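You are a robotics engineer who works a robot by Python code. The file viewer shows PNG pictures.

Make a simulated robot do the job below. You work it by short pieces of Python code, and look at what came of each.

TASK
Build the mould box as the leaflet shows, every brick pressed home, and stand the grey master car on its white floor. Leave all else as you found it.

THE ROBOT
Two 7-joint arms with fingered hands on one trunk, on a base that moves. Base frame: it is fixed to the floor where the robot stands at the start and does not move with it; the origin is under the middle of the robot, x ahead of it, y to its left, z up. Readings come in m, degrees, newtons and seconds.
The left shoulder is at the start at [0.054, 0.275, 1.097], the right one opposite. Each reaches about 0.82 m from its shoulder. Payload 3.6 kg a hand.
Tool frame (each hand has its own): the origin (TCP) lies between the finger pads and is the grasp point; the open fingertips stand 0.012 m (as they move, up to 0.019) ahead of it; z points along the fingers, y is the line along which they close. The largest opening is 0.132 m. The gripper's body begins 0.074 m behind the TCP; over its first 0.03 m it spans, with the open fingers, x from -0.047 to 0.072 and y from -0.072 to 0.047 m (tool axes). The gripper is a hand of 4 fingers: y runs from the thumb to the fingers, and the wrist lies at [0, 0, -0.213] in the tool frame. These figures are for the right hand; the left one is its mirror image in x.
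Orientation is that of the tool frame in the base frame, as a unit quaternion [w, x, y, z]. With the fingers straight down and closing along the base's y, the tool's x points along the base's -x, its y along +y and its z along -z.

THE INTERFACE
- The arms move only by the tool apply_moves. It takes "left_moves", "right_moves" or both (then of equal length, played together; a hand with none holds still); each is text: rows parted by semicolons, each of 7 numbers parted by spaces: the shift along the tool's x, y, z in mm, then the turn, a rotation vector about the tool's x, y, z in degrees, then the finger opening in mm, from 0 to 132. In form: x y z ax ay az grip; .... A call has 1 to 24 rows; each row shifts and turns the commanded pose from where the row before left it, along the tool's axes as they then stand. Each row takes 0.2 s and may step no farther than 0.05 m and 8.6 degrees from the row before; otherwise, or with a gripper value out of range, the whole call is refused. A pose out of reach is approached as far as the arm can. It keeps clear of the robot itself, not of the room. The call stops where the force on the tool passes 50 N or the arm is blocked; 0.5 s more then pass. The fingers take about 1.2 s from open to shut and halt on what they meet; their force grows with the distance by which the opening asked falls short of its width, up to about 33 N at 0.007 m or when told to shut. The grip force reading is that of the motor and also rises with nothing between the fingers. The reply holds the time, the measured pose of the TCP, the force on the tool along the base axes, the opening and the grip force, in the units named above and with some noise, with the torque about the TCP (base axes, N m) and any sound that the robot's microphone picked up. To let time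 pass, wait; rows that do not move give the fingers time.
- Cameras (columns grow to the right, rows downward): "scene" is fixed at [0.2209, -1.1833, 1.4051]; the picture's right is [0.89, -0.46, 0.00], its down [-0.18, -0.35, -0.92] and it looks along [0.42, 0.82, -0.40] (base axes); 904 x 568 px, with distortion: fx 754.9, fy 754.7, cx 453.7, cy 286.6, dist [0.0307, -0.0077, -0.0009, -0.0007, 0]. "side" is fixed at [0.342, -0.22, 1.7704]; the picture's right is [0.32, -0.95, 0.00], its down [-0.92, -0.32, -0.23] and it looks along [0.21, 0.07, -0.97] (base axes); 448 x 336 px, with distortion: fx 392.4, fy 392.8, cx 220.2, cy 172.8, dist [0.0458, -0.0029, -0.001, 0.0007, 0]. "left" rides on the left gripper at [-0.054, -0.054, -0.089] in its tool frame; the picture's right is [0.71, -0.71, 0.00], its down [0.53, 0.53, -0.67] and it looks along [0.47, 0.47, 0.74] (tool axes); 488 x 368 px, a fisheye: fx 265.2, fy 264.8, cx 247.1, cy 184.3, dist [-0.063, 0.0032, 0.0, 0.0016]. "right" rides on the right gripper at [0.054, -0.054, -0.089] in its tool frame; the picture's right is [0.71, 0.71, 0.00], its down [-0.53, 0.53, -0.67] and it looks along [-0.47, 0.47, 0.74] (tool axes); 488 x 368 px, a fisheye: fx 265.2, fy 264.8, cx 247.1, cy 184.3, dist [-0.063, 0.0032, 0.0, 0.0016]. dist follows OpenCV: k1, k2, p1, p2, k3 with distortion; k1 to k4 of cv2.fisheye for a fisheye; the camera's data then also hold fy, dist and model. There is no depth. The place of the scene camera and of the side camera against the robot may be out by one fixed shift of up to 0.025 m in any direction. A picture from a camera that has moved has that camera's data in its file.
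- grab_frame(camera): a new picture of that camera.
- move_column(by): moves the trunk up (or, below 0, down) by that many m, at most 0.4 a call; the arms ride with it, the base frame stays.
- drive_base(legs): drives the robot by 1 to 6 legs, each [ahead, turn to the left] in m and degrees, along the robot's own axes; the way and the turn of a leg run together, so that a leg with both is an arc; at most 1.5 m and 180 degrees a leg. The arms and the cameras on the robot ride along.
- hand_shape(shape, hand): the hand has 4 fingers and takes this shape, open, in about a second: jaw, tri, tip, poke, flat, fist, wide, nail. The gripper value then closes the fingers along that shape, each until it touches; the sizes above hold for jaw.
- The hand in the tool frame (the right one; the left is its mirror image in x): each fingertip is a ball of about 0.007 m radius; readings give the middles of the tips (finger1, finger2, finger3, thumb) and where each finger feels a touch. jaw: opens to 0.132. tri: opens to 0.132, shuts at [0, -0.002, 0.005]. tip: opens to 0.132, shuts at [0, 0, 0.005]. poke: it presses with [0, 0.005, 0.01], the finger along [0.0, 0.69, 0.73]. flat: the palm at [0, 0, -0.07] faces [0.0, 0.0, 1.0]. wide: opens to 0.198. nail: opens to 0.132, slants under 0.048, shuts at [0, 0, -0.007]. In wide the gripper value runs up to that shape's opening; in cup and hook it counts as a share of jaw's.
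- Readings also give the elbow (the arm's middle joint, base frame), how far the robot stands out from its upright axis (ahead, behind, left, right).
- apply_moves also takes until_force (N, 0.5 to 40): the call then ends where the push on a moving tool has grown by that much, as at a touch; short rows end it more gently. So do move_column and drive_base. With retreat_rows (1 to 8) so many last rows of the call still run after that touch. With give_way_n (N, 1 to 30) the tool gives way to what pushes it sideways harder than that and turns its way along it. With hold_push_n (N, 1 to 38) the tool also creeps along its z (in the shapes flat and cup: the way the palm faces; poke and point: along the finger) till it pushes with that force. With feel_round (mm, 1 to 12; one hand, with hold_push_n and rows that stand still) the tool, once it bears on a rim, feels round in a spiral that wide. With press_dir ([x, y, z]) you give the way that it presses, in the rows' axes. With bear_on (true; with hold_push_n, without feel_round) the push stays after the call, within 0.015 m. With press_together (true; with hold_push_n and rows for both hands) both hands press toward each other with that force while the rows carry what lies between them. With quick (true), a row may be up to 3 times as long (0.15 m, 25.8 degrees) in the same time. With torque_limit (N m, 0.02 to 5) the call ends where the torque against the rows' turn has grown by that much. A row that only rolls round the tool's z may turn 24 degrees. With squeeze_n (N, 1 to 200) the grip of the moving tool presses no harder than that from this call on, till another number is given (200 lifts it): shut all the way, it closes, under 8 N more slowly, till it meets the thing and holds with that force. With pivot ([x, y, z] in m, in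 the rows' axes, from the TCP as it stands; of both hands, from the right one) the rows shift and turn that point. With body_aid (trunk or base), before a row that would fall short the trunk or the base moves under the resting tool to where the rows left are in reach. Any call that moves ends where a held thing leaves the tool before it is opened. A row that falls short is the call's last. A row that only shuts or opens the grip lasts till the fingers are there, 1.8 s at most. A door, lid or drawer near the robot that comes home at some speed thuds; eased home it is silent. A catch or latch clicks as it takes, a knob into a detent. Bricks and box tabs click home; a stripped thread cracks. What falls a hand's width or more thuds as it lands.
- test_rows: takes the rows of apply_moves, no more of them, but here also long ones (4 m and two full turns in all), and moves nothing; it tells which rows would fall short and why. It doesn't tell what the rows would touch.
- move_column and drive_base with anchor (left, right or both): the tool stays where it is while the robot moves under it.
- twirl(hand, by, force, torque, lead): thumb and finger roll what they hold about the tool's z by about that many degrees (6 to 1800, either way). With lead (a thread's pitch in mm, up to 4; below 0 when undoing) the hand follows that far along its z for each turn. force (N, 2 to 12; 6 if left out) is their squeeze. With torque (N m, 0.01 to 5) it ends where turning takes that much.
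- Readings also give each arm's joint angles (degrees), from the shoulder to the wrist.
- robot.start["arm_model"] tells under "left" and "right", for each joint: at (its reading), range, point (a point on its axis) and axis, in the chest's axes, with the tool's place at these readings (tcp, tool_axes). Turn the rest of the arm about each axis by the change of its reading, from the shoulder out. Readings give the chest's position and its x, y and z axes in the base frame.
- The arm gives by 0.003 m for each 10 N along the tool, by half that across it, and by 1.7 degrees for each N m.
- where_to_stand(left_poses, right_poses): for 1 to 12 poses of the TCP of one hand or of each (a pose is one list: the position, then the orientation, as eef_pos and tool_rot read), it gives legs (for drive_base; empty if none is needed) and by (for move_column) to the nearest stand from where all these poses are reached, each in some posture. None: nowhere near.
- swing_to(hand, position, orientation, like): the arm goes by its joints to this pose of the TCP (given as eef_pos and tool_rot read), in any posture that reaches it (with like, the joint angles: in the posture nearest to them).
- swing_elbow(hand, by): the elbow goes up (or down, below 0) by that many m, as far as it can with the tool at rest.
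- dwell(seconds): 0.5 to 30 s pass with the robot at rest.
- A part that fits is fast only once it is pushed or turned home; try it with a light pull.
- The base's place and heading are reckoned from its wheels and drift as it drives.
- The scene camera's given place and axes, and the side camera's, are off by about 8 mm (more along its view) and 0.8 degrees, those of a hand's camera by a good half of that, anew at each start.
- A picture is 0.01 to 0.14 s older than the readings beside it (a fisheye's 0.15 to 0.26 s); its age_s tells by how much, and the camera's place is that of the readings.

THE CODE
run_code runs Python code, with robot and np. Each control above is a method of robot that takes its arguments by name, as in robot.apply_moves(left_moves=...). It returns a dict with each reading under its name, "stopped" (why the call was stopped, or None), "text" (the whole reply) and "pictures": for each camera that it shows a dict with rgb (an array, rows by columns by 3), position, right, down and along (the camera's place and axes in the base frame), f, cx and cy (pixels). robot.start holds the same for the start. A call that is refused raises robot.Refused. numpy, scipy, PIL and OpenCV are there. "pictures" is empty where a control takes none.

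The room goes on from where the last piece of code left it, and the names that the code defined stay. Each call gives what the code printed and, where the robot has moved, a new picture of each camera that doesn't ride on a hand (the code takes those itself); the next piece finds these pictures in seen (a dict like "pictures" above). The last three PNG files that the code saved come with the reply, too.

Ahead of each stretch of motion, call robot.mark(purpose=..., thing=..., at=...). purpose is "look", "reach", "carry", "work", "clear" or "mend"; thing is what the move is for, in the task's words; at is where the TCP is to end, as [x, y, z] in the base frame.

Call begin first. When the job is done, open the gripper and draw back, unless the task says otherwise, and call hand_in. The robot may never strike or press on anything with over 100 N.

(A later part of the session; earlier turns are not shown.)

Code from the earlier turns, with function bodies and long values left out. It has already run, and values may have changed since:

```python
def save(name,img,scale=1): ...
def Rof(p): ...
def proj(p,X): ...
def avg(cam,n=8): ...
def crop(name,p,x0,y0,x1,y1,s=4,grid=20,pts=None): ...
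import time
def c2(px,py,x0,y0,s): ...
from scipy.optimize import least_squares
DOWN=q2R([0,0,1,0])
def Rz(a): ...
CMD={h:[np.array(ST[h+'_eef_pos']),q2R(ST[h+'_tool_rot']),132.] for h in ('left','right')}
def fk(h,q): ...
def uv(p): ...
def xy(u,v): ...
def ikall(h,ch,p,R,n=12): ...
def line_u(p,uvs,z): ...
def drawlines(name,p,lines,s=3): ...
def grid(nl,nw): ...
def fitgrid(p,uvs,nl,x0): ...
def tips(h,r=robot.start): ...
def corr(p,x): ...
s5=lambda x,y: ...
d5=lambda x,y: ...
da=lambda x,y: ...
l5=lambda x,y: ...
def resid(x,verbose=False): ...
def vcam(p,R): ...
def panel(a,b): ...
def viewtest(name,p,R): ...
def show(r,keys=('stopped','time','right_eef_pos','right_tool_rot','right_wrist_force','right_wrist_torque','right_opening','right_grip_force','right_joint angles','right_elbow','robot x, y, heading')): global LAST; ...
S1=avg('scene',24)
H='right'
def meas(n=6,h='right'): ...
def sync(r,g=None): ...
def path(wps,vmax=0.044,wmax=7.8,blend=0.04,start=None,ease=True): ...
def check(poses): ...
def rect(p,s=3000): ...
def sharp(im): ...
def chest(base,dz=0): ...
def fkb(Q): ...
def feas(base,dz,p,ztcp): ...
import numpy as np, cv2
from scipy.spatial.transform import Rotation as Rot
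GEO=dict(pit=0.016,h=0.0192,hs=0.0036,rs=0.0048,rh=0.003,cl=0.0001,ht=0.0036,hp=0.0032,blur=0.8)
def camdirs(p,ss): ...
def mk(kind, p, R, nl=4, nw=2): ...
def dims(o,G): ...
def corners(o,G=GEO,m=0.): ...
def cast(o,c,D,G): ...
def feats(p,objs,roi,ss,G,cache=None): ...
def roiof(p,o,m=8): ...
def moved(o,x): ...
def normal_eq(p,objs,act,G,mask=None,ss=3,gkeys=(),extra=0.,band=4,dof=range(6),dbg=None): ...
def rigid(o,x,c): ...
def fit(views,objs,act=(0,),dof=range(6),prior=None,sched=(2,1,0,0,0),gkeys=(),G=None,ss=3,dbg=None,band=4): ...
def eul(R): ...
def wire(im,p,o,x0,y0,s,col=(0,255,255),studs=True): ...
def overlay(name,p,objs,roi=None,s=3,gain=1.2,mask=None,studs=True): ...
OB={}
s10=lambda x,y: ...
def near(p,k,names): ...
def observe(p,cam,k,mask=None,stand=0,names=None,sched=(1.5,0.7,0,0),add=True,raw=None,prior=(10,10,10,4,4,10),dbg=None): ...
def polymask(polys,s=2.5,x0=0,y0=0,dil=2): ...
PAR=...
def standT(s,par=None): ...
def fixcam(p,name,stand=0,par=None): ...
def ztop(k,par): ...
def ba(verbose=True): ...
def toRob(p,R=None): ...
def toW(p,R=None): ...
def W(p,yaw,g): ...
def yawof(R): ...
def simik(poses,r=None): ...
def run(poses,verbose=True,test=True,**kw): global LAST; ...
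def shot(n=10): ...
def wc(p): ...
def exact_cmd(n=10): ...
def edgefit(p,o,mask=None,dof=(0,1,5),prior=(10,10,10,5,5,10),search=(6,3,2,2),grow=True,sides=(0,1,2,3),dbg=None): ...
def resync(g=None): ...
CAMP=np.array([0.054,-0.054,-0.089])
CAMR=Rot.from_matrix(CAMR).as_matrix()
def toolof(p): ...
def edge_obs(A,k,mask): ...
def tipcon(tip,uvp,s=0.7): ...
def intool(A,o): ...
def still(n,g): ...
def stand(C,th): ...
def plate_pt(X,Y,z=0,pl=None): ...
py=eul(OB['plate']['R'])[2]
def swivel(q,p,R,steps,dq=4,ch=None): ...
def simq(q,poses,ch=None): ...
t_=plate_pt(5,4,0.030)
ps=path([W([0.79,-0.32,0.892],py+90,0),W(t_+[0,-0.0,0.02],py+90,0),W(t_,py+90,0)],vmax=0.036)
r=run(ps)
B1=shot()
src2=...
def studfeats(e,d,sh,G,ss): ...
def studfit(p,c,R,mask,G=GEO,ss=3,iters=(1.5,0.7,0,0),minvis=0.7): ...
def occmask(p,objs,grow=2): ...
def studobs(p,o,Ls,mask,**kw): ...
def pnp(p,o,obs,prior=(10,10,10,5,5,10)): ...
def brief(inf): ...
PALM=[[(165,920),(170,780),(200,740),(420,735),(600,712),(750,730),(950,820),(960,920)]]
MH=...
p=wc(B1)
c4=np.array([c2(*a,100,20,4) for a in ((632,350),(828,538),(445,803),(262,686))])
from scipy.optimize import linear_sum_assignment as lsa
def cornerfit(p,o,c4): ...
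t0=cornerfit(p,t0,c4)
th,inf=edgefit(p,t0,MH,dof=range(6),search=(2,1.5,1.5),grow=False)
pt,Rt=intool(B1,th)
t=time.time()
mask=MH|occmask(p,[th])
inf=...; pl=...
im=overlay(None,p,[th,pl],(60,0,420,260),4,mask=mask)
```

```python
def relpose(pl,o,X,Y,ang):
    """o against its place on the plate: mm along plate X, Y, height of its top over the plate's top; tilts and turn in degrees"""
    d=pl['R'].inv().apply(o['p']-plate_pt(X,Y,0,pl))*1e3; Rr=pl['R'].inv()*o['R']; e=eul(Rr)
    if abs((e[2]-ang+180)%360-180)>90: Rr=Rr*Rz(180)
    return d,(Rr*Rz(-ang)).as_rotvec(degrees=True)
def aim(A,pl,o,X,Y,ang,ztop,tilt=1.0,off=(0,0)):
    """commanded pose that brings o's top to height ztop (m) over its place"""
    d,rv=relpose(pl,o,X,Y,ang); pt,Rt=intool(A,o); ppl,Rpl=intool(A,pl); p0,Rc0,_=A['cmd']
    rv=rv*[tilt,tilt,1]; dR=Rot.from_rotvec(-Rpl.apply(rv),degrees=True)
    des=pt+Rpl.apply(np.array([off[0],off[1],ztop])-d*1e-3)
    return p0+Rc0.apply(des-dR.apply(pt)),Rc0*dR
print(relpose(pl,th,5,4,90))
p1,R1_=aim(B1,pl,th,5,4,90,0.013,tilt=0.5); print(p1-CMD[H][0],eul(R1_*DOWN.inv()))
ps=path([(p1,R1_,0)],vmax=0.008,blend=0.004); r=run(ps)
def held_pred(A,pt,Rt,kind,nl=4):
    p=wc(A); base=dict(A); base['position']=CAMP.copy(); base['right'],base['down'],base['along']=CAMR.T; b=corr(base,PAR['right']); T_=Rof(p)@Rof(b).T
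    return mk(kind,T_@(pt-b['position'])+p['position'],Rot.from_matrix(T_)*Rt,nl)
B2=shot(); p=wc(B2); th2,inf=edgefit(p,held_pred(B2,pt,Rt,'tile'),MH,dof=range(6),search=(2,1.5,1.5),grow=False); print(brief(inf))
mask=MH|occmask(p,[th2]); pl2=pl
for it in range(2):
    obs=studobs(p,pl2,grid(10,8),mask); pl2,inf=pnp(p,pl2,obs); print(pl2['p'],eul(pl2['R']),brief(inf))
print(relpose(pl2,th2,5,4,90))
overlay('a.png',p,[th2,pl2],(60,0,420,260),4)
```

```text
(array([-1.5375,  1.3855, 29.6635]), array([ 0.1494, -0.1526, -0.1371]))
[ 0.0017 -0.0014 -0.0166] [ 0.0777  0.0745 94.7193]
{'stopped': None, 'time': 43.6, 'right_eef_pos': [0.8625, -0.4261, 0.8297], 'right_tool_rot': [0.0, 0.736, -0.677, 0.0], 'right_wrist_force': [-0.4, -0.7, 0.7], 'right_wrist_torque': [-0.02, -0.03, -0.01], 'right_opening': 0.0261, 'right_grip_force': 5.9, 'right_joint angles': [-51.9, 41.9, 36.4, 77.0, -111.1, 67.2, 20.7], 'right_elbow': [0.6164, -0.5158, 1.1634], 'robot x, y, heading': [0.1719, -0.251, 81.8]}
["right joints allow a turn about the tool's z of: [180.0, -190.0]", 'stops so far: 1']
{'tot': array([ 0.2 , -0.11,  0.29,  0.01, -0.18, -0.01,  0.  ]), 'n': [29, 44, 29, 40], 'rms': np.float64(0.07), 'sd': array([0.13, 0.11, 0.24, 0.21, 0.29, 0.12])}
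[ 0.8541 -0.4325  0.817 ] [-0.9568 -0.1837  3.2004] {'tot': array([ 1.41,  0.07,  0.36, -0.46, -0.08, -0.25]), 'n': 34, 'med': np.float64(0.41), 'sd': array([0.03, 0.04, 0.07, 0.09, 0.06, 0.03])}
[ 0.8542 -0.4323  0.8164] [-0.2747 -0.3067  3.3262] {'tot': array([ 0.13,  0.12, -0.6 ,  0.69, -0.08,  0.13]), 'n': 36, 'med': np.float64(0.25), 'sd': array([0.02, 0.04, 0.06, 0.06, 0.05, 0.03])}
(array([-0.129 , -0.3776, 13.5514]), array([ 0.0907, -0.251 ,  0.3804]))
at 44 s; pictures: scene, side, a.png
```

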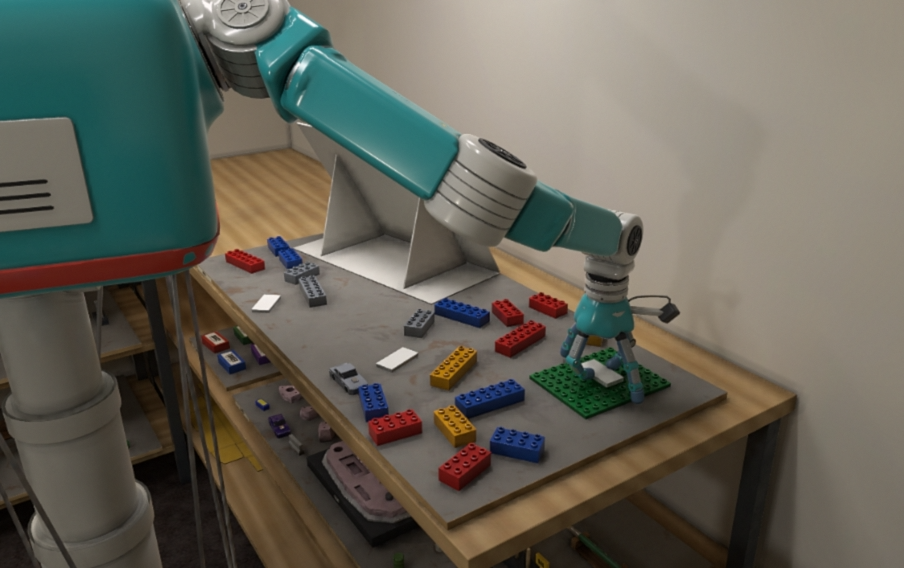

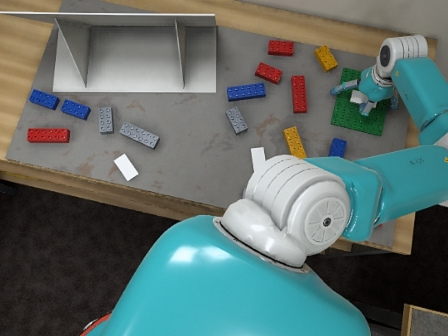

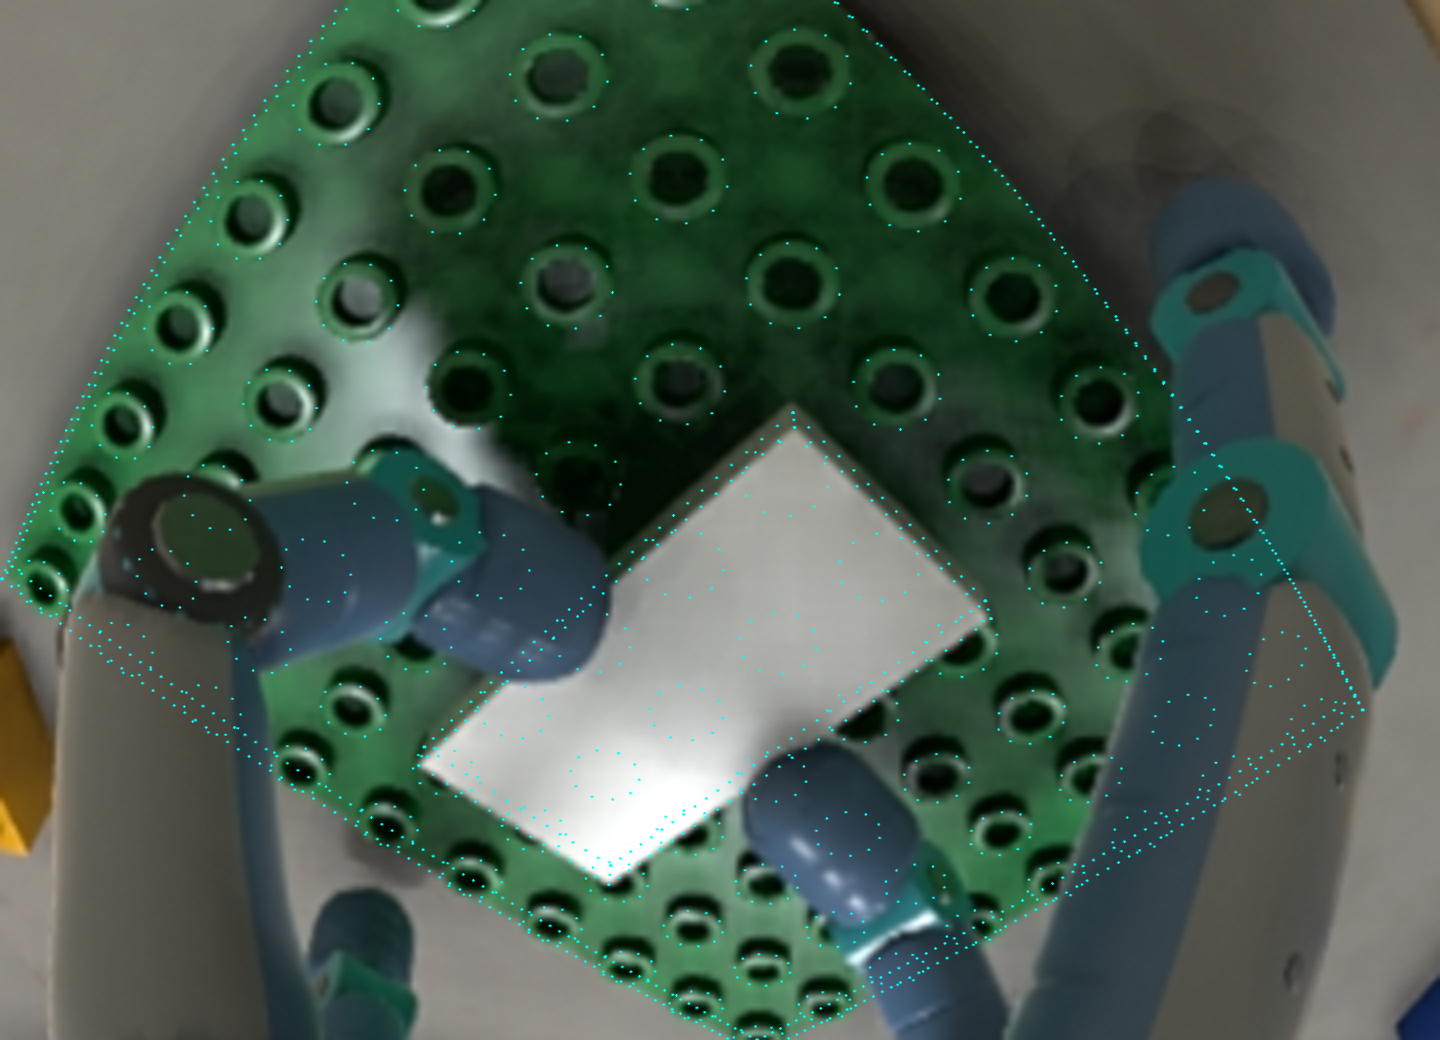

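```python
def fitplate(p,pl,mask,Ls=None,n=4,prior=(10,10,10,2,2,10),verbose=True):
    Ls=grid(10,8) if Ls is None else Ls
    for it in range(n):
        obs=studobs(p,pl,Ls,mask,iters=(2,1.2,0.6,0) if it==0 else (0.7,0,0)); pl,inf=pnp(p,pl,obs,prior)
        if it>0 and np.abs(inf['tot'][:3]).max()<0.08: break
    if verbose: print('plate',pl['p'],eul(pl['R']),brief(inf))
    return pl,inf
pl2,inf=fitplate(p,pl2,mask); print(relpose(pl2,th2,5,4,90))
p1,R1_=aim(B2,pl2,th2,5,4,90,0.011,tilt=0); print(p1-CMD[H][0])
robot.mark(purpose='work',thing='white floor tile',at=[float(v) for v in p1-[0,0,0.005]])
ps=[(p1,R1_,0)]+[(p1-[0,0,z],R1_,0) for z in (0.001,0.002,0.003,0.004,0.005,0.006)]
r=run(ps,until_force=5); print(r['text'])
B3=shot(); p=wc(B3)
th3,inf=edgefit(p,held_pred(B3,pt,Rt,'tile'),MH,dof=range(6),search=(5,3,1.5,1.5),grow=False); print(brief(inf),intool(B3,th3)[0])
pl3,inf=fitplate(p,pl2,MH|occmask(p,[th3])); print(relpose(pl3,th3,5,4,90))
overlay('a.png',p,[th3],(60,0,420,260),4)
```

```text
plate [ 0.8542 -0.4323  0.8162] [-0.079  -0.248   3.3671] {'tot': array([ 0.01,  0.01, -0.03,  0.08,  0.03,  0.01]), 'n': 36, 'med': np.float64(0.22), 'sd': array([0.02, 0.03, 0.04, 0.06, 0.05, 0.02])}
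(array([-0.1798, -0.3484, 13.675 ]), array([-0.1054, -0.309 ,  0.3398]))
[ 0.0002  0.0004 -0.0027]
{'stopped': "stopped in row 5 (right hand): the force on the tool changed by as much as was asked; the commanded pose now lies on the row's line, as far along as the tool got", 'time': 45.2, 'right_eef_pos': [0.8631, -0.4269, 0.8262], 'right_tool_rot': [-0.001, 0.733, -0.68, 0.001], 'right_wrist_force': [0.0, -1.4, 2.3], 'right_wrist_torque': [0.02, 0.01, -0.01], 'right_opening': 0.0273, 'right_grip_force': 6.0, 'right_joint angles': [-51.1, 41.3, 37.0, 76.6, -112.1, 67.8, 20.8], 'right_elbow': [0.6175, -0.5128, 1.1579], 'robot x, y, heading': [0.1719, -0.251, 81.8]}
["right joints allow a turn about the tool's z of: [180.0, -190.0]", 'stops so far: 1', "stopped in row 5 (right hand): the force on the tool changed by as much as was asked; the commanded pose now lies on the row's line, as far along as the tool got"]
time: 45.2
left_eef_pos: [0.2679, 0.1576, 1.2309]
left_tool_rot: [-0.001, -0.655, 0.756, -0.001]
left_wrist_force: [-0.6, -0.7, -0.2]
left_wrist_torque: [0.03, -0.01, 0.01]
left_opening: 0.1318
left_grip_force: 0.0
left_shape: jaw
left_fingertips: [[-0.0726, -0.0001, 0.0047], [0.0002, 0.0725, 0.0049], [0.073, -0.0001, 0.0048], [0.0006, -0.0722, 0.0054]]
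left_joint angles: [105.7, 20.7, -69.5, 77.1, -75.2, 96.9, -10.2]
left_elbow: [-0.0166, 0.1202, 1.405]
right_eef_pos: [0.8631, -0.4269, 0.8262]
right_tool_rot: [-0.001, 0.733, -0.68, 0.001]
right_wrist_force: [0.0, -1.4, 2.3]
right_wrist_torque: [0.02, 0.01, -0.01]
right_opening: 0.0273
right_grip_force: 6.0
right_shape: nail
right_fingertips: [[0.0759, 0.0007, 0.0041], [0.0005, 0.0189, -0.0069], [-0.0762, -0.0008, 0.004], [-0.0004, -0.0215, -0.007]]
right_touch: [-, [-0.0003, 0.0146, -0.0013], -, [-0.0003, -0.0173, -0.0009]]
right_joint angles: [-51.1, 41.3, 37.0, 76.6, -112.1, 67.8, 20.8]
right_elbow: [0.6175, -0.5128, 1.1579]
right joints allow a turn about the tool's z of: [180.0, -190.0]
trunk travel left (down, up): [-0.569, 0.107]
robot x, y, heading: [0.1719, -0.251, 81.8]
stands out: [0.498, 0.265, 0.343, 0.799]
chest position: [0.173, -0.2498, 1.2908]
chest axes: [[0.1425, 0.9898, -0.0032], [-0.9898, 0.1425, -0.0001], [0.0004, 0.0032, 1.0]]
stops so far: 1
stopped in row 5 (right hand): the force on the tool changed by as much as was asked; the commanded pose now lies on the row's line, as far along as the tool got
{'tot': array([ 0.43, -0.09,  0.8 ,  0.19,  0.48, -0.05,  0.  ]), 'n': [29, 44, 29, 40], 'rms': np.float64(0.07), 'sd': array([0.13, 0.11, 0.24, 0.22, 0.3 , 0.12])} [-0.0004 -0.0014 -0.002 ]
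plate [ 0.8527 -0.4323  0.8171] [-0.3141 -0.0797  3.383 ] {'tot': array([-0.  , -0.  ,  0.06, -0.07,  0.01, -0.  ]), 'n': 34, 'med': np.float64(0.18), 'sd': array([0.02, 0.02, 0.04, 0.05, 0.04, 0.02])}
(array([ 1.3913,  0.2234, 10.0517]), array([ 0.2097,  0.2373, -0.2332]))
at 45 s; pictures: scene, side, a.png
```

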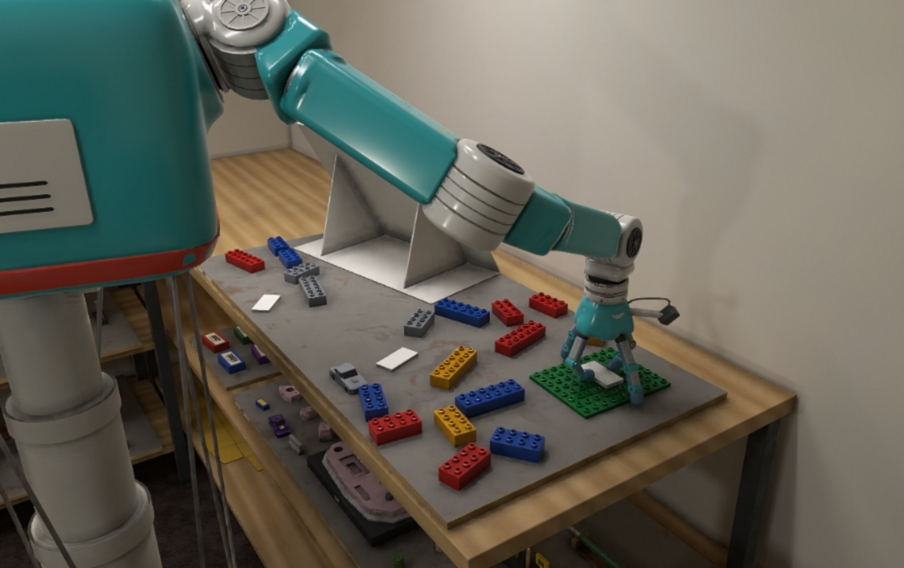

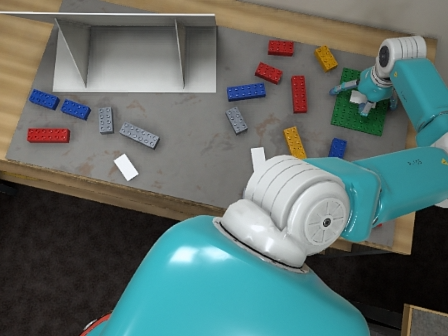

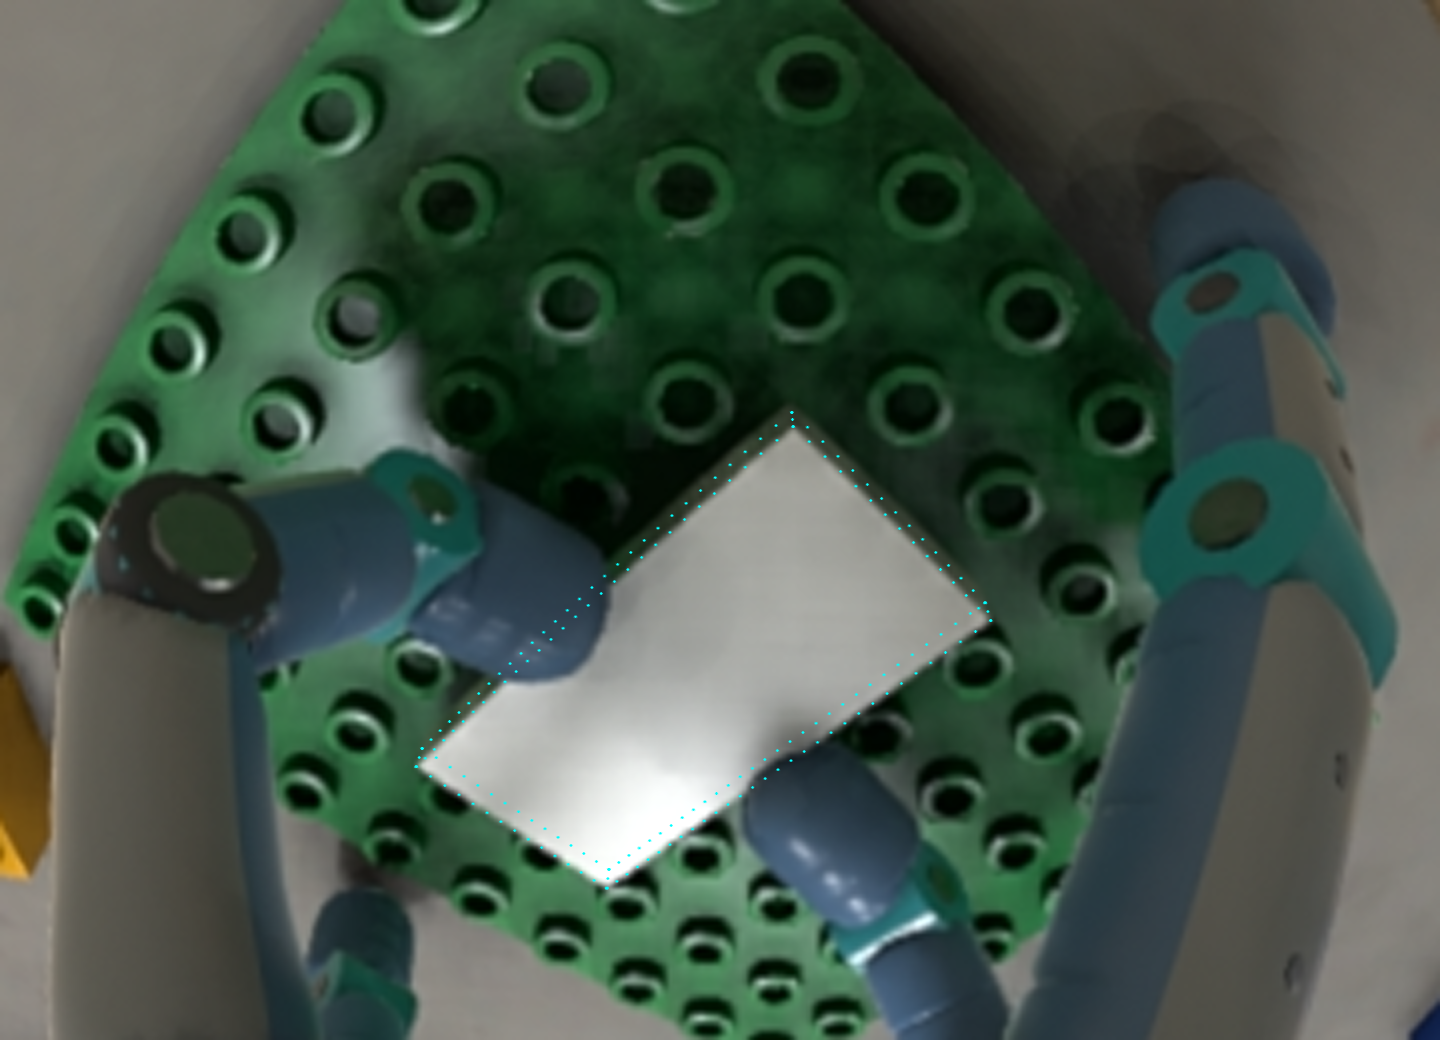

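```python
def shiftof(a,b,roi):
    x0,y0,x1,y1=roi; A=a[y0:y1,x0:x1].mean(2).astype(np.float32); B=b[y0:y1,x0:x1].mean(2).astype(np.float32)
    hp=lambda I:cv2.GaussianBlur(I,(0,0),.7)-cv2.GaussianBlur(I,(0,0),3)
    w=np.eye(2,3,dtype=np.float32); cc,w=cv2.findTransformECC(hp(A),hp(B),w,cv2.MOTION_TRANSLATION,(3,100,1e-6),None,1); return np.round(w[:,2],2),round(cc,3)
S2=avg('scene',10)
print(shiftof(S1['rgb'],S2['rgb'],(528,368,575,405)),shiftof(S1['rgb'],S2['rgb'],(565,392,625,420)),shiftof(S1['rgb'],S2['rgb'],(430,340,480,392)))
e=resync(); print(CMD[H][0],eul(CMD[H][1]*DOWN.inv()),p1,eul(R1_*DOWN.inv()))
for A,pl_ in ((B1,pl),(B2,pl2),(B3,pl3)):
    ppl,Rpl=intool(A,pl_); print('tcp in plate frame',Rpl.inv().apply(-ppl)*1e3,eul(Rpl.inv()*DOWN.inv()),'cmd',A['cmd'][0],'read',A['tcp'],toolof(A)[0])
```

```text
(array([0.01, 0.03], dtype=float32), 0.992) (array([0.02, 0.  ], dtype=float32), 0.935) (array([-0.04, -0.02], dtype=float32), 0.986)
[ 0.8624 -0.4258  0.8249] [ 0.0825  0.0473 94.3558] [ 0.863  -0.4258  0.8261] [ 0.0761  0.0744 94.3796]
tcp in plate frame [-2.519   0.8766 28.5127] [ 0.0805 -0.4504 90.2115] cmd [ 0.8612 -0.4248  0.8454] read [ 0.859  -0.4254  0.8457] [ 0.8596 -0.4241  0.8451]
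tcp in plate frame [-1.3466 -0.7535 12.2333] [ 0.1047 -0.1996 90.7008] cmd [ 0.8628 -0.4262  0.8288] read [ 0.8625 -0.4261  0.8297] [ 0.8625 -0.4256  0.8285]
tcp in plate frame [-0.0274 -0.1671  8.0989] [ 0.0012 -0.2941 90.1674] cmd [ 0.8631 -0.4269  0.8262] read [ 0.8631 -0.4269  0.8262] [ 0.8622 -0.4249  0.8252]
at 45 s; pictures: scene, side
```

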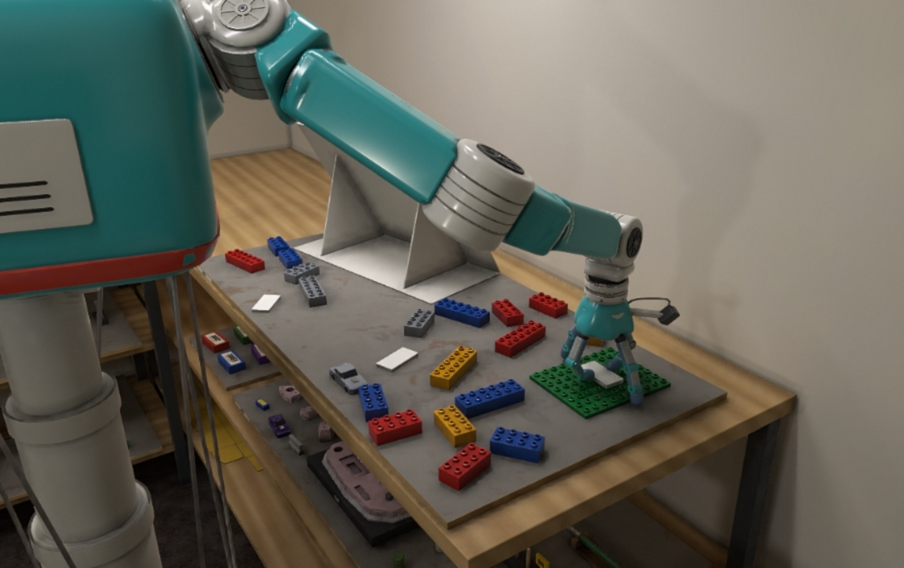

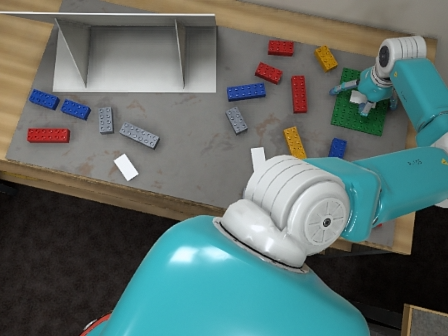

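```python
B3['cmd']=list(CMD[H])
d,rv=relpose(pl3,th3,5,4,90)
p1,R1_=aim(B3,pl3,th3,5,4,90,d[2]*1e-3,tilt=0); print(p1-CMD[H][0])
r=run([(p1,R1_,0)]+[(p1,R1_,0)]*3,test=False); print(r.get('right_mean force'))
def meas_tile(X,Y,pt,Rt,pl,mask=None,others=(),Ls=None):
    A=shot(); p=wc(A); mask=MH if mask is None else mask
    th,inf=edgefit(p,held_pred(A,pt,Rt,'tile'),mask,dof=range(6),search=(5,3,1.5,1.5),grow=False); pt,Rt=intool(A,th); print(brief(inf),pt)
    pl,inf=fitplate(p,pl,mask|occmask(p,[th]+list(others)),Ls); ppl,Rpl=intool(A,pl)
    print('rel',relpose(pl,th,X,Y,90),'tcp',Rpl.inv().apply(-ppl)*1e3)
    return A,th,pl,pt,Rt
B4,th4,pl4,pt,Rt=meas_tile(5,4,pt,Rt,pl3)
```

```text
[-0.0014 -0.0003  0.    ]
{'stopped': None, 'time': 46.8, 'right_eef_pos': [0.8613, -0.4255, 0.8257], 'right_tool_rot': [-0.001, 0.733, -0.68, 0.001], 'right_wrist_force': [0.3, -0.4, 0.6], 'right_wrist_torque': [0.03, -0.03, -0.01], 'right_opening': 0.0272, 'right_grip_force': 5.8, 'right_joint angles': [-51.4, 40.9, 37.0, 77.3, -112.2, 67.7, 21.2], 'right_elbow': [0.61, -0.5144, 1.1571], 'robot x, y, heading': [0.1719, -0.251, 81.8]}
["right joints allow a turn about the tool's z of: [180.0, -190.0]", 'stops so far: 1']
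[0.52, 0.2, 0.84]
{'tot': array([ 0.5 , -0.08,  0.69,  0.15,  0.04, -0.03,  0.  ]), 'n': [29, 44, 29, 40], 'rms': np.float64(0.08), 'sd': array([0.13, 0.11, 0.24, 0.22, 0.3 , 0.12])} [-0.0004 -0.0015 -0.0019]
plate [ 0.8528 -0.4318  0.817 ] [-0.2857 -0.1665  3.1579] {'tot': array([0.  , 0.01, 0.01, 0.05, 0.02, 0.01]), 'n': 37, 'med': np.float64(0.19), 'sd': array([0.02, 0.02, 0.04, 0.05, 0.04, 0.02])}
rel (array([ 0.1425, -0.1415,  9.7471]), array([ 0.1365, -0.1227,  0.0475])) tcp [-1.3324 -0.5232  7.8909]
at 47 s; pictures: scene, side
```

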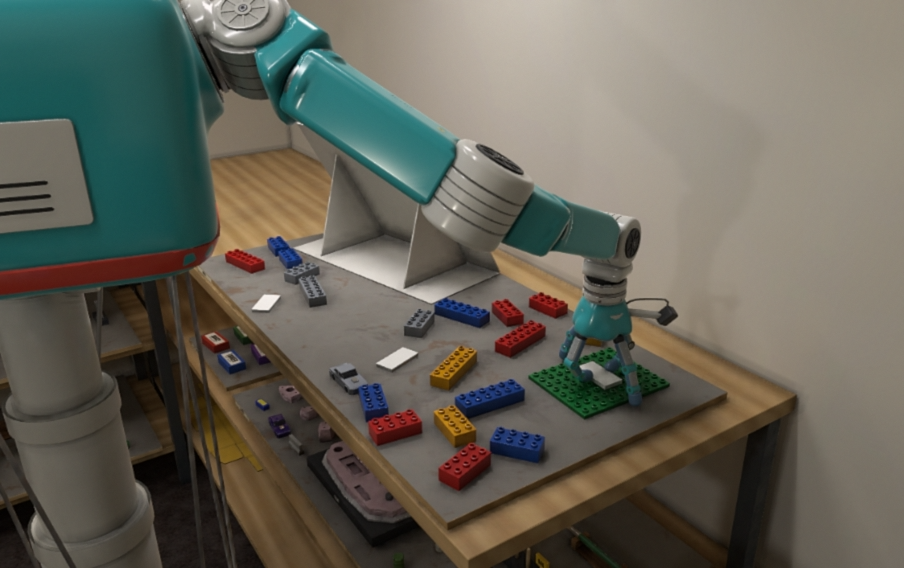

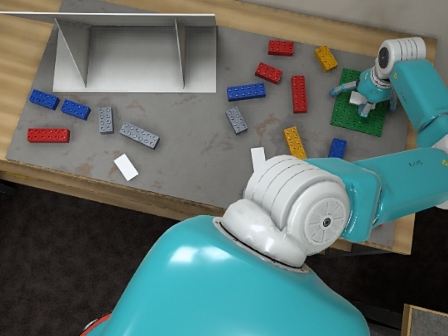

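```python
S3=avg('scene',6)
print(shiftof(S1['rgb'],S3['rgb'],(528,368,575,405)),shiftof(S1['rgb'],S3['rgb'],(565,392,625,420)),shiftof(S1['rgb'],S3['rgb'],(430,340,480,392)))
def touch(r): return [l for l in r['text'].split('\n') if 'right_touch' in l]
r=run(still(6,0),hold_push_n=12,test=False); print(r.get('right_mean force'),r['right_fingertips'],touch(r)); resync(); print(CMD[H][0])
B5,th5,pl5,pt,Rt=meas_tile(5,4,pt,Rt,pl4)
overlay('a.png',wc(B5),[th5],(60,0,420,260),4)
```

```text
(array([-1.09, -0.04], dtype=float32), 0.966) (array([-1.18,  0.03], dtype=float32), 0.914) (array([-0.04, -0.02], dtype=float32), 0.986)
{'stopped': None, 'time': 48.1, 'right_eef_pos': [0.8607, -0.427, 0.8231], 'right_tool_rot': [-0.001, 0.733, -0.68, 0.002], 'right_wrist_force': [-1.3, -1.0, 11.8], 'right_wrist_torque': [0.02, 0.02, 0.02], 'right_opening': 0.0295, 'right_grip_force': 5.7, 'right_joint angles': [-51.0, 41.0, 36.7, 76.7, -112.4, 67.4, 20.9], 'right_elbow': [0.614, -0.5153, 1.1573], 'robot x, y, heading': [0.1719, -0.251, 81.8]}
["right joints allow a turn about the tool's z of: [180.0, -190.0]", 'stops so far: 1']
[-0.41, -0.73, 8.7] [[0.0759, 0.0007, 0.0041], [0.0001, 0.0191, -0.0082], [-0.0762, -0.0008, 0.004], [0.0004, -0.0206, -0.0082]] ['right_touch: [-, [0.0003, 0.0145, -0.0031], -, [-0.0005, -0.016, -0.0024]]']
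[ 0.861  -0.4259  0.8185]
{'tot': array([-0.11,  0.01,  1.4 ,  0.08,  0.21, -0.04,  0.  ]), 'n': [29, 43, 29, 41], 'rms': np.float64(0.07), 'sd': array([0.13, 0.11, 0.24, 0.22, 0.3 , 0.12])} [-0.0004 -0.0014 -0.0033]
plate [ 0.8525 -0.4332  0.8173] [-0.3655 -0.0579  3.1152] {'tot': array([ 0.  , -0.02, -0.01,  0.02,  0.01, -0.01]), 'n': 36, 'med': np.float64(0.24), 'sd': array([0.02, 0.03, 0.04, 0.05, 0.04, 0.02])}
rel (array([ 0.0687, -0.0486,  9.1214]), array([ 0.1433, -0.082 ,  0.0123])) tcp [-1.2889 -0.434   5.8552]
at 48 s; pictures: scene, side, a.png
```

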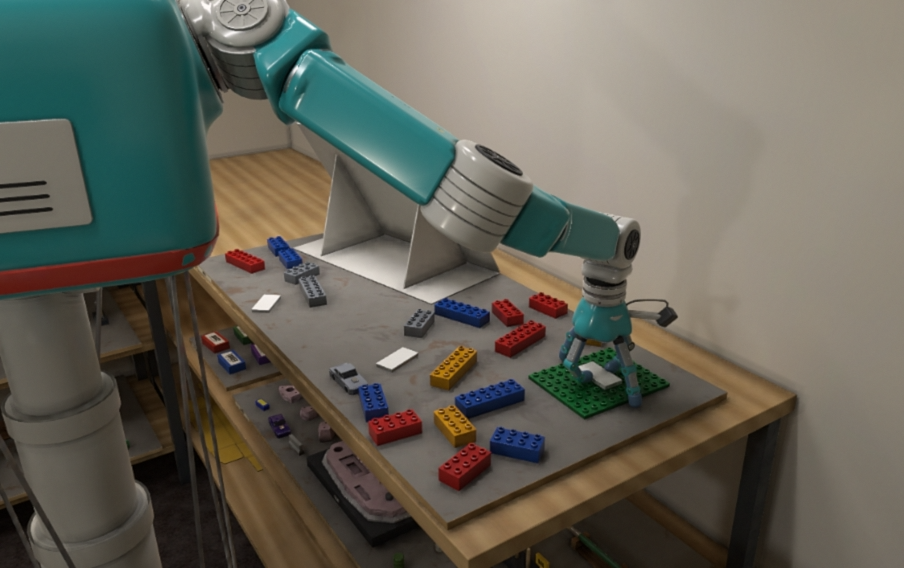

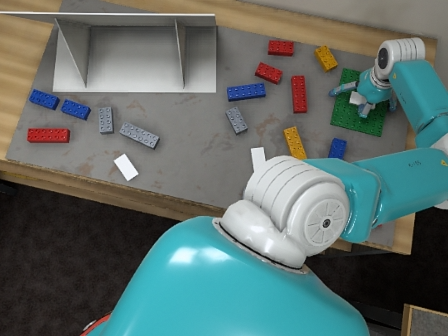

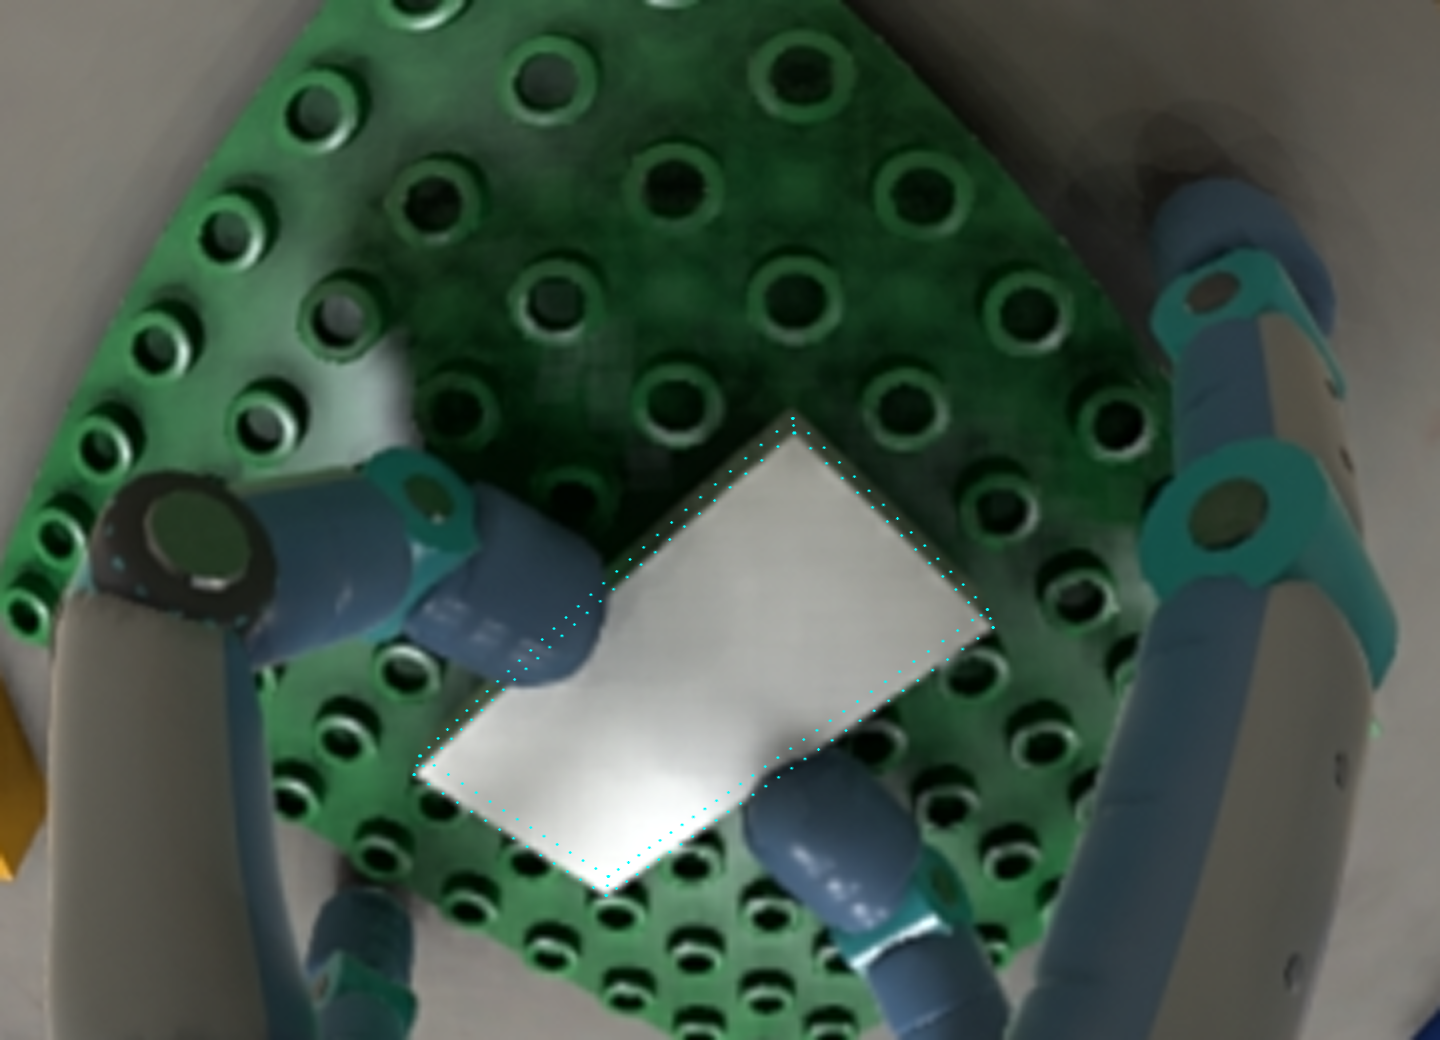

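```python
r=run(still(7,0),hold_push_n=25,squeeze_n=25,test=False); print(r.get('right_mean force'),r['right_fingertips'],touch(r)); resync(); print(CMD[H][0])
B6,th6,pl6,pt,Rt=meas_tile(5,4,pt,Rt,pl5)
overlay('a.png',wc(B6),[th6],(60,0,420,260),4)
```

```text
{'stopped': None, 'time': 49.7, 'right_eef_pos': [0.8614, -0.4258, 0.82], 'right_tool_rot': [-0.001, 0.733, -0.68, 0.003], 'right_wrist_force': [-3.5, -1.0, 25.1], 'right_wrist_torque': [0.01, -0.04, 0.0], 'right_opening': 0.0298, 'right_grip_force': 25.0, 'right_joint angles': [-50.4, 41.0, 36.3, 75.7, -112.5, 66.9, 20.5], 'right_elbow': [0.612, -0.5107, 1.1554], 'robot x, y, heading': [0.1719, -0.251, 81.8]}
["right joints allow a turn about the tool's z of: [180.0, -190.0]", 'stops so far: 1']
[-2.37, -1.57, 21.03] [[0.077, -0.0002, 0.0027], [-0.0006, 0.0196, -0.0086], [-0.0778, -0.0005, 0.0032], [-0.0002, -0.02, -0.0077]] ['right_touch: [[0.0775, 0.0003, 0.0079], [-0.0002, 0.0151, -0.0027], [-0.0775, 0.0004, 0.0075], [-0.0005, -0.0171, -0.003]]']
[ 0.8607 -0.4264  0.8098]
{'tot': array([-0.3 , -0.05,  0.67, -0.26,  1.04, -0.  ,  0.  ]), 'n': [29, 42, 29, 43], 'rms': np.float64(0.06), 'sd': array([0.12, 0.11, 0.23, 0.21, 0.3 , 0.12])} [-0.0004 -0.0011 -0.0039]
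plate [ 0.8525 -0.434   0.8172] [-0.3081 -0.1001  3.1237] {'tot': array([ 0.01, -0.03, -0.01,  0.09,  0.01, -0.  ]), 'n': 38, 'med': np.float64(0.21), 'sd': array([0.02, 0.03, 0.04, 0.05, 0.04, 0.02])}
rel (array([ 0.1532, -0.1069,  6.7058]), array([-0.0852,  0.8203,  0.0168])) tcp [-0.9054 -0.4569  2.783 ]
at 50 s; pictures: scene, side, a.png
```

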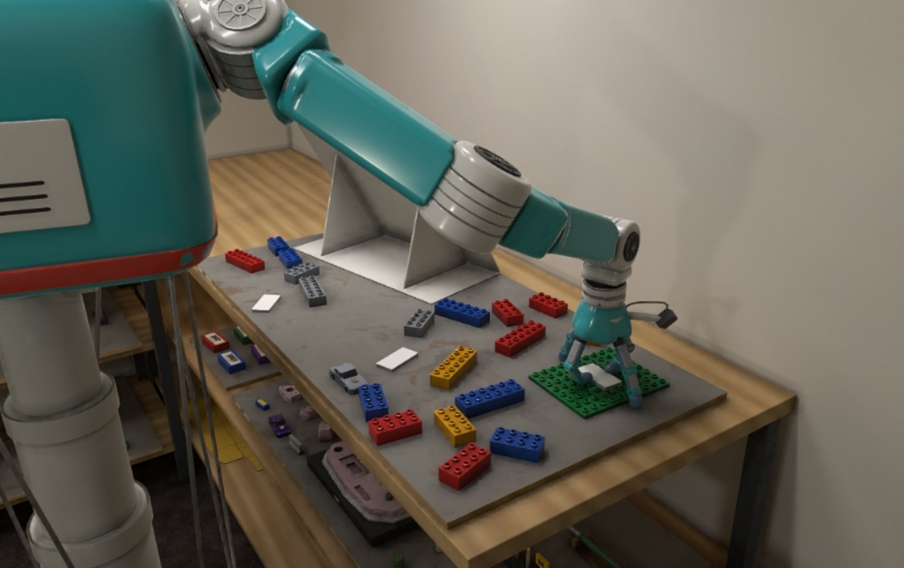

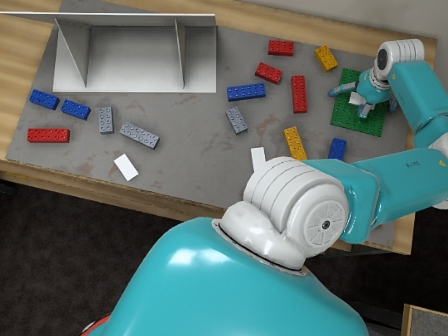

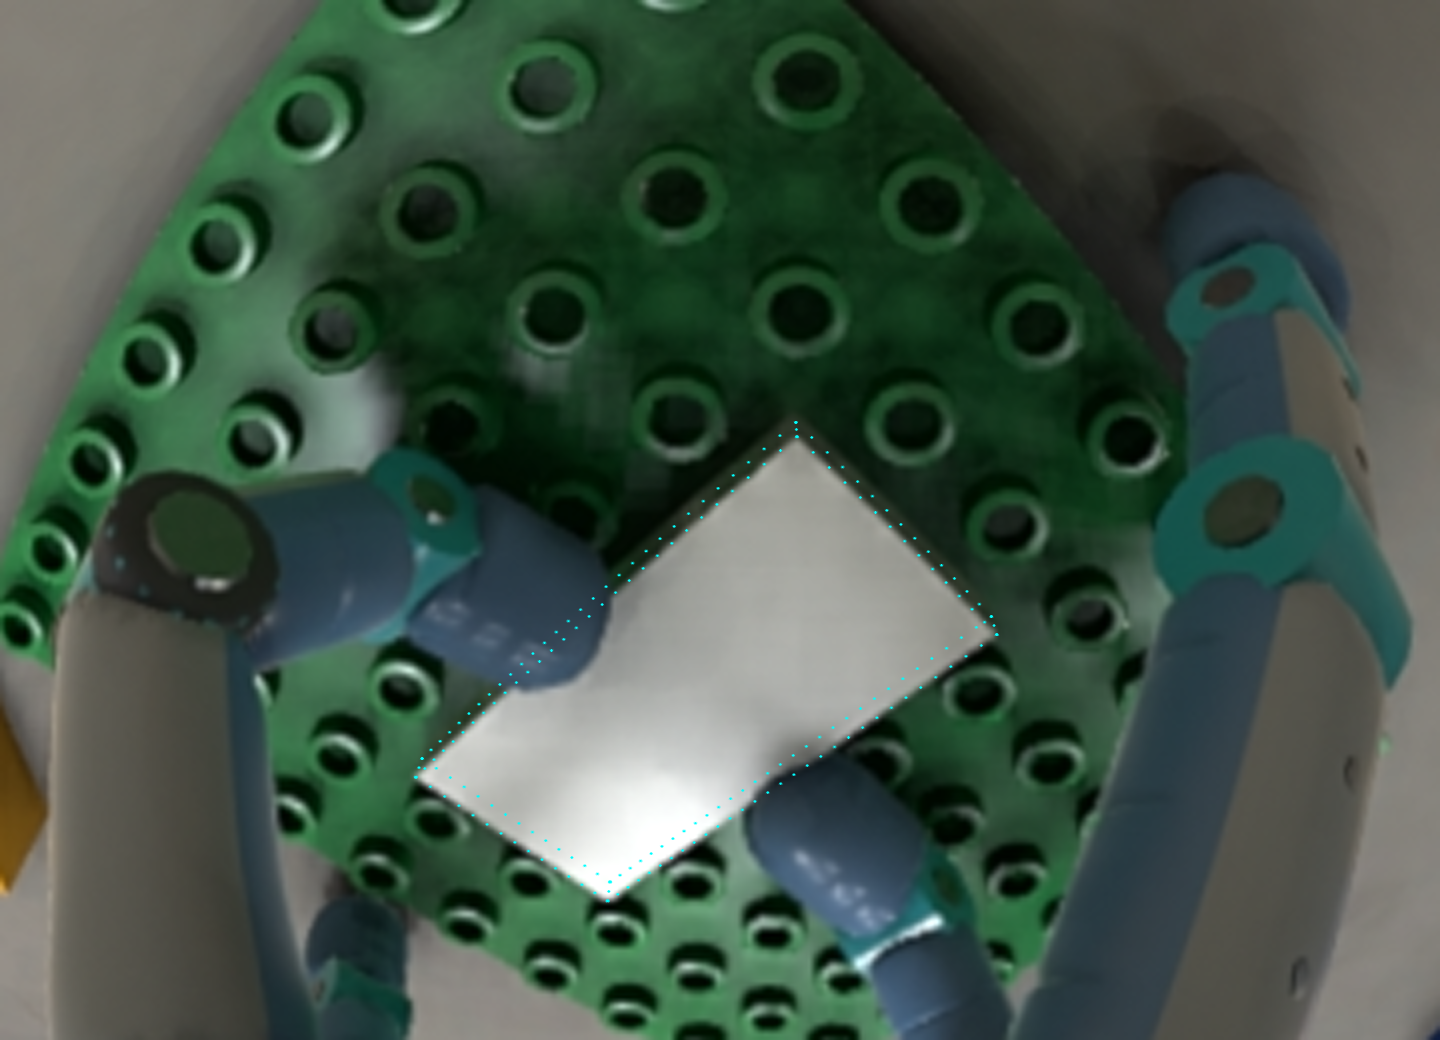

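```python
r=run(still(6,0),hold_push_n=36,squeeze_n=33,test=False); print(r.get('right_mean force'),r['right_fingertips'],touch(r)); resync(); print(CMD[H][0]); print([k for k in r if k not in robot.start])
B7,th7,pl7,pt,Rt=meas_tile(5,4,pt,Rt,pl6)
```

```text
{'stopped': None, 'time': 51.1, 'right_eef_pos': [0.8617, -0.4258, 0.8196], 'right_tool_rot': [-0.003, 0.733, -0.68, 0.004], 'right_wrist_force': [-3.9, -1.8, 35.3], 'right_wrist_torque': [0.08, 0.0, -0.08], 'right_opening': 0.0296, 'right_grip_force': 33.2, 'right_joint angles': [-50.2, 41.1, 36.2, 75.2, -112.5, 66.7, 20.2], 'right_elbow': [0.6142, -0.5069, 1.1533], 'robot x, y, heading': [0.1719, -0.251, 81.8]}
["right joints allow a turn about the tool's z of: [180.0, -190.0]", 'stops so far: 1']
[-4.27, -1.54, 33.49] [[0.077, -0.0002, 0.0027], [-0.0006, 0.0196, -0.0086], [-0.0778, -0.0005, 0.0032], [-0.0002, -0.02, -0.0077]] ['right_touch: [[0.0769, -0.0001, 0.0075], [-0.0005, 0.0161, -0.0035], [-0.0771, 0.0001, 0.0075], [-0.0012, -0.0167, -0.0032]]']
[ 0.8607 -0.4264  0.8038]
['left_mean force', 'right_mean force', 'right_touch', "right joints allow a turn about the tool's z of", 'stops so far', 'short']
{'tot': array([-0.25, -0.03,  0.42, -0.11, -0.31,  0.04,  0.  ]), 'n': [29, 41, 29, 43], 'rms': np.float64(0.08), 'sd': array([0.13, 0.11, 0.24, 0.21, 0.29, 0.12])} [-0.0003 -0.0008 -0.0043]
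plate [ 0.8525 -0.434   0.8172] [-0.3042 -0.0953  3.1224] {'tot': array([ 0.01, -0.  ,  0.  ,  0.05,  0.  , -0.01]), 'n': 38, 'med': np.float64(0.21), 'sd': array([0.02, 0.02, 0.04, 0.05, 0.04, 0.02])}
rel (array([ 0.1918, -0.1552,  6.6284]), array([-0.1816,  0.3869,  0.0651])) tcp [-0.6025 -0.4958  2.3025]
at 51 s; pictures: scene, side
```

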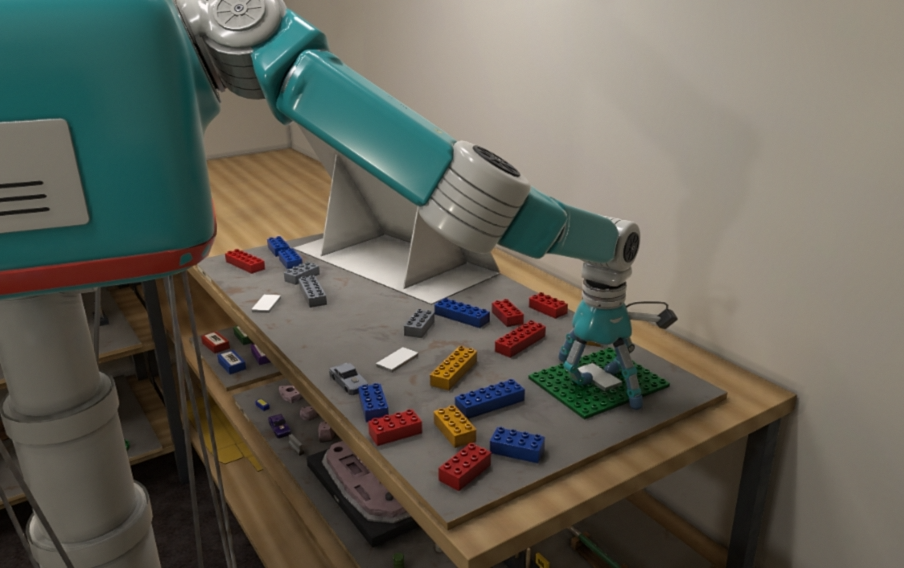

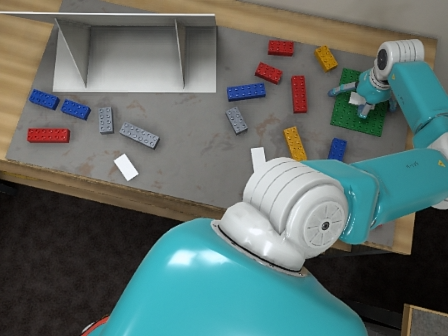

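```python
p0,Rc0,_=CMD[H]
up=lambda z,g:(np.r_[p0[:2],z],Rc0,g)
ps=[up(0.812,0),up(0.8205,0),up(0.8215,42),up(0.823,42),up(0.829,42),up(0.829,10),up(0.829,10),up(0.828,10)]
r=run(ps,squeeze_n=200); print(r['right_fingertips'],touch(r))
B8=shot(); crop('a.png',B8,60,0,420,260,4,grid=0)
```

```text
{'stopped': None, 'time': 54.4, 'right_eef_pos': [0.8601, -0.4271, 0.8277], 'right_tool_rot': [0.0, 0.733, -0.68, 0.0], 'right_wrist_force': [0.2, 0.1, -0.3], 'right_wrist_torque': [-0.01, 0.03, 0.0], 'right_opening': 0.0108, 'right_grip_force': 0.1, 'right_joint angles': [-52.0, 41.4, 36.8, 77.8, -111.7, 67.6, 21.6], 'right_elbow': [0.6141, -0.5162, 1.1641], 'robot x, y, heading': [0.1719, -0.251, 81.8]}
["right joints allow a turn about the tool's z of: [180.0, -190.0]", 'stops so far: 1']
[[0.0903, 0.0005, -0.0039], [-0.0001, 0.0123, -0.0074], [-0.0919, 0.0002, -0.0051], [0.0, -0.0119, -0.0069]] []
at 54 s; pictures: scene, side, a.png
```

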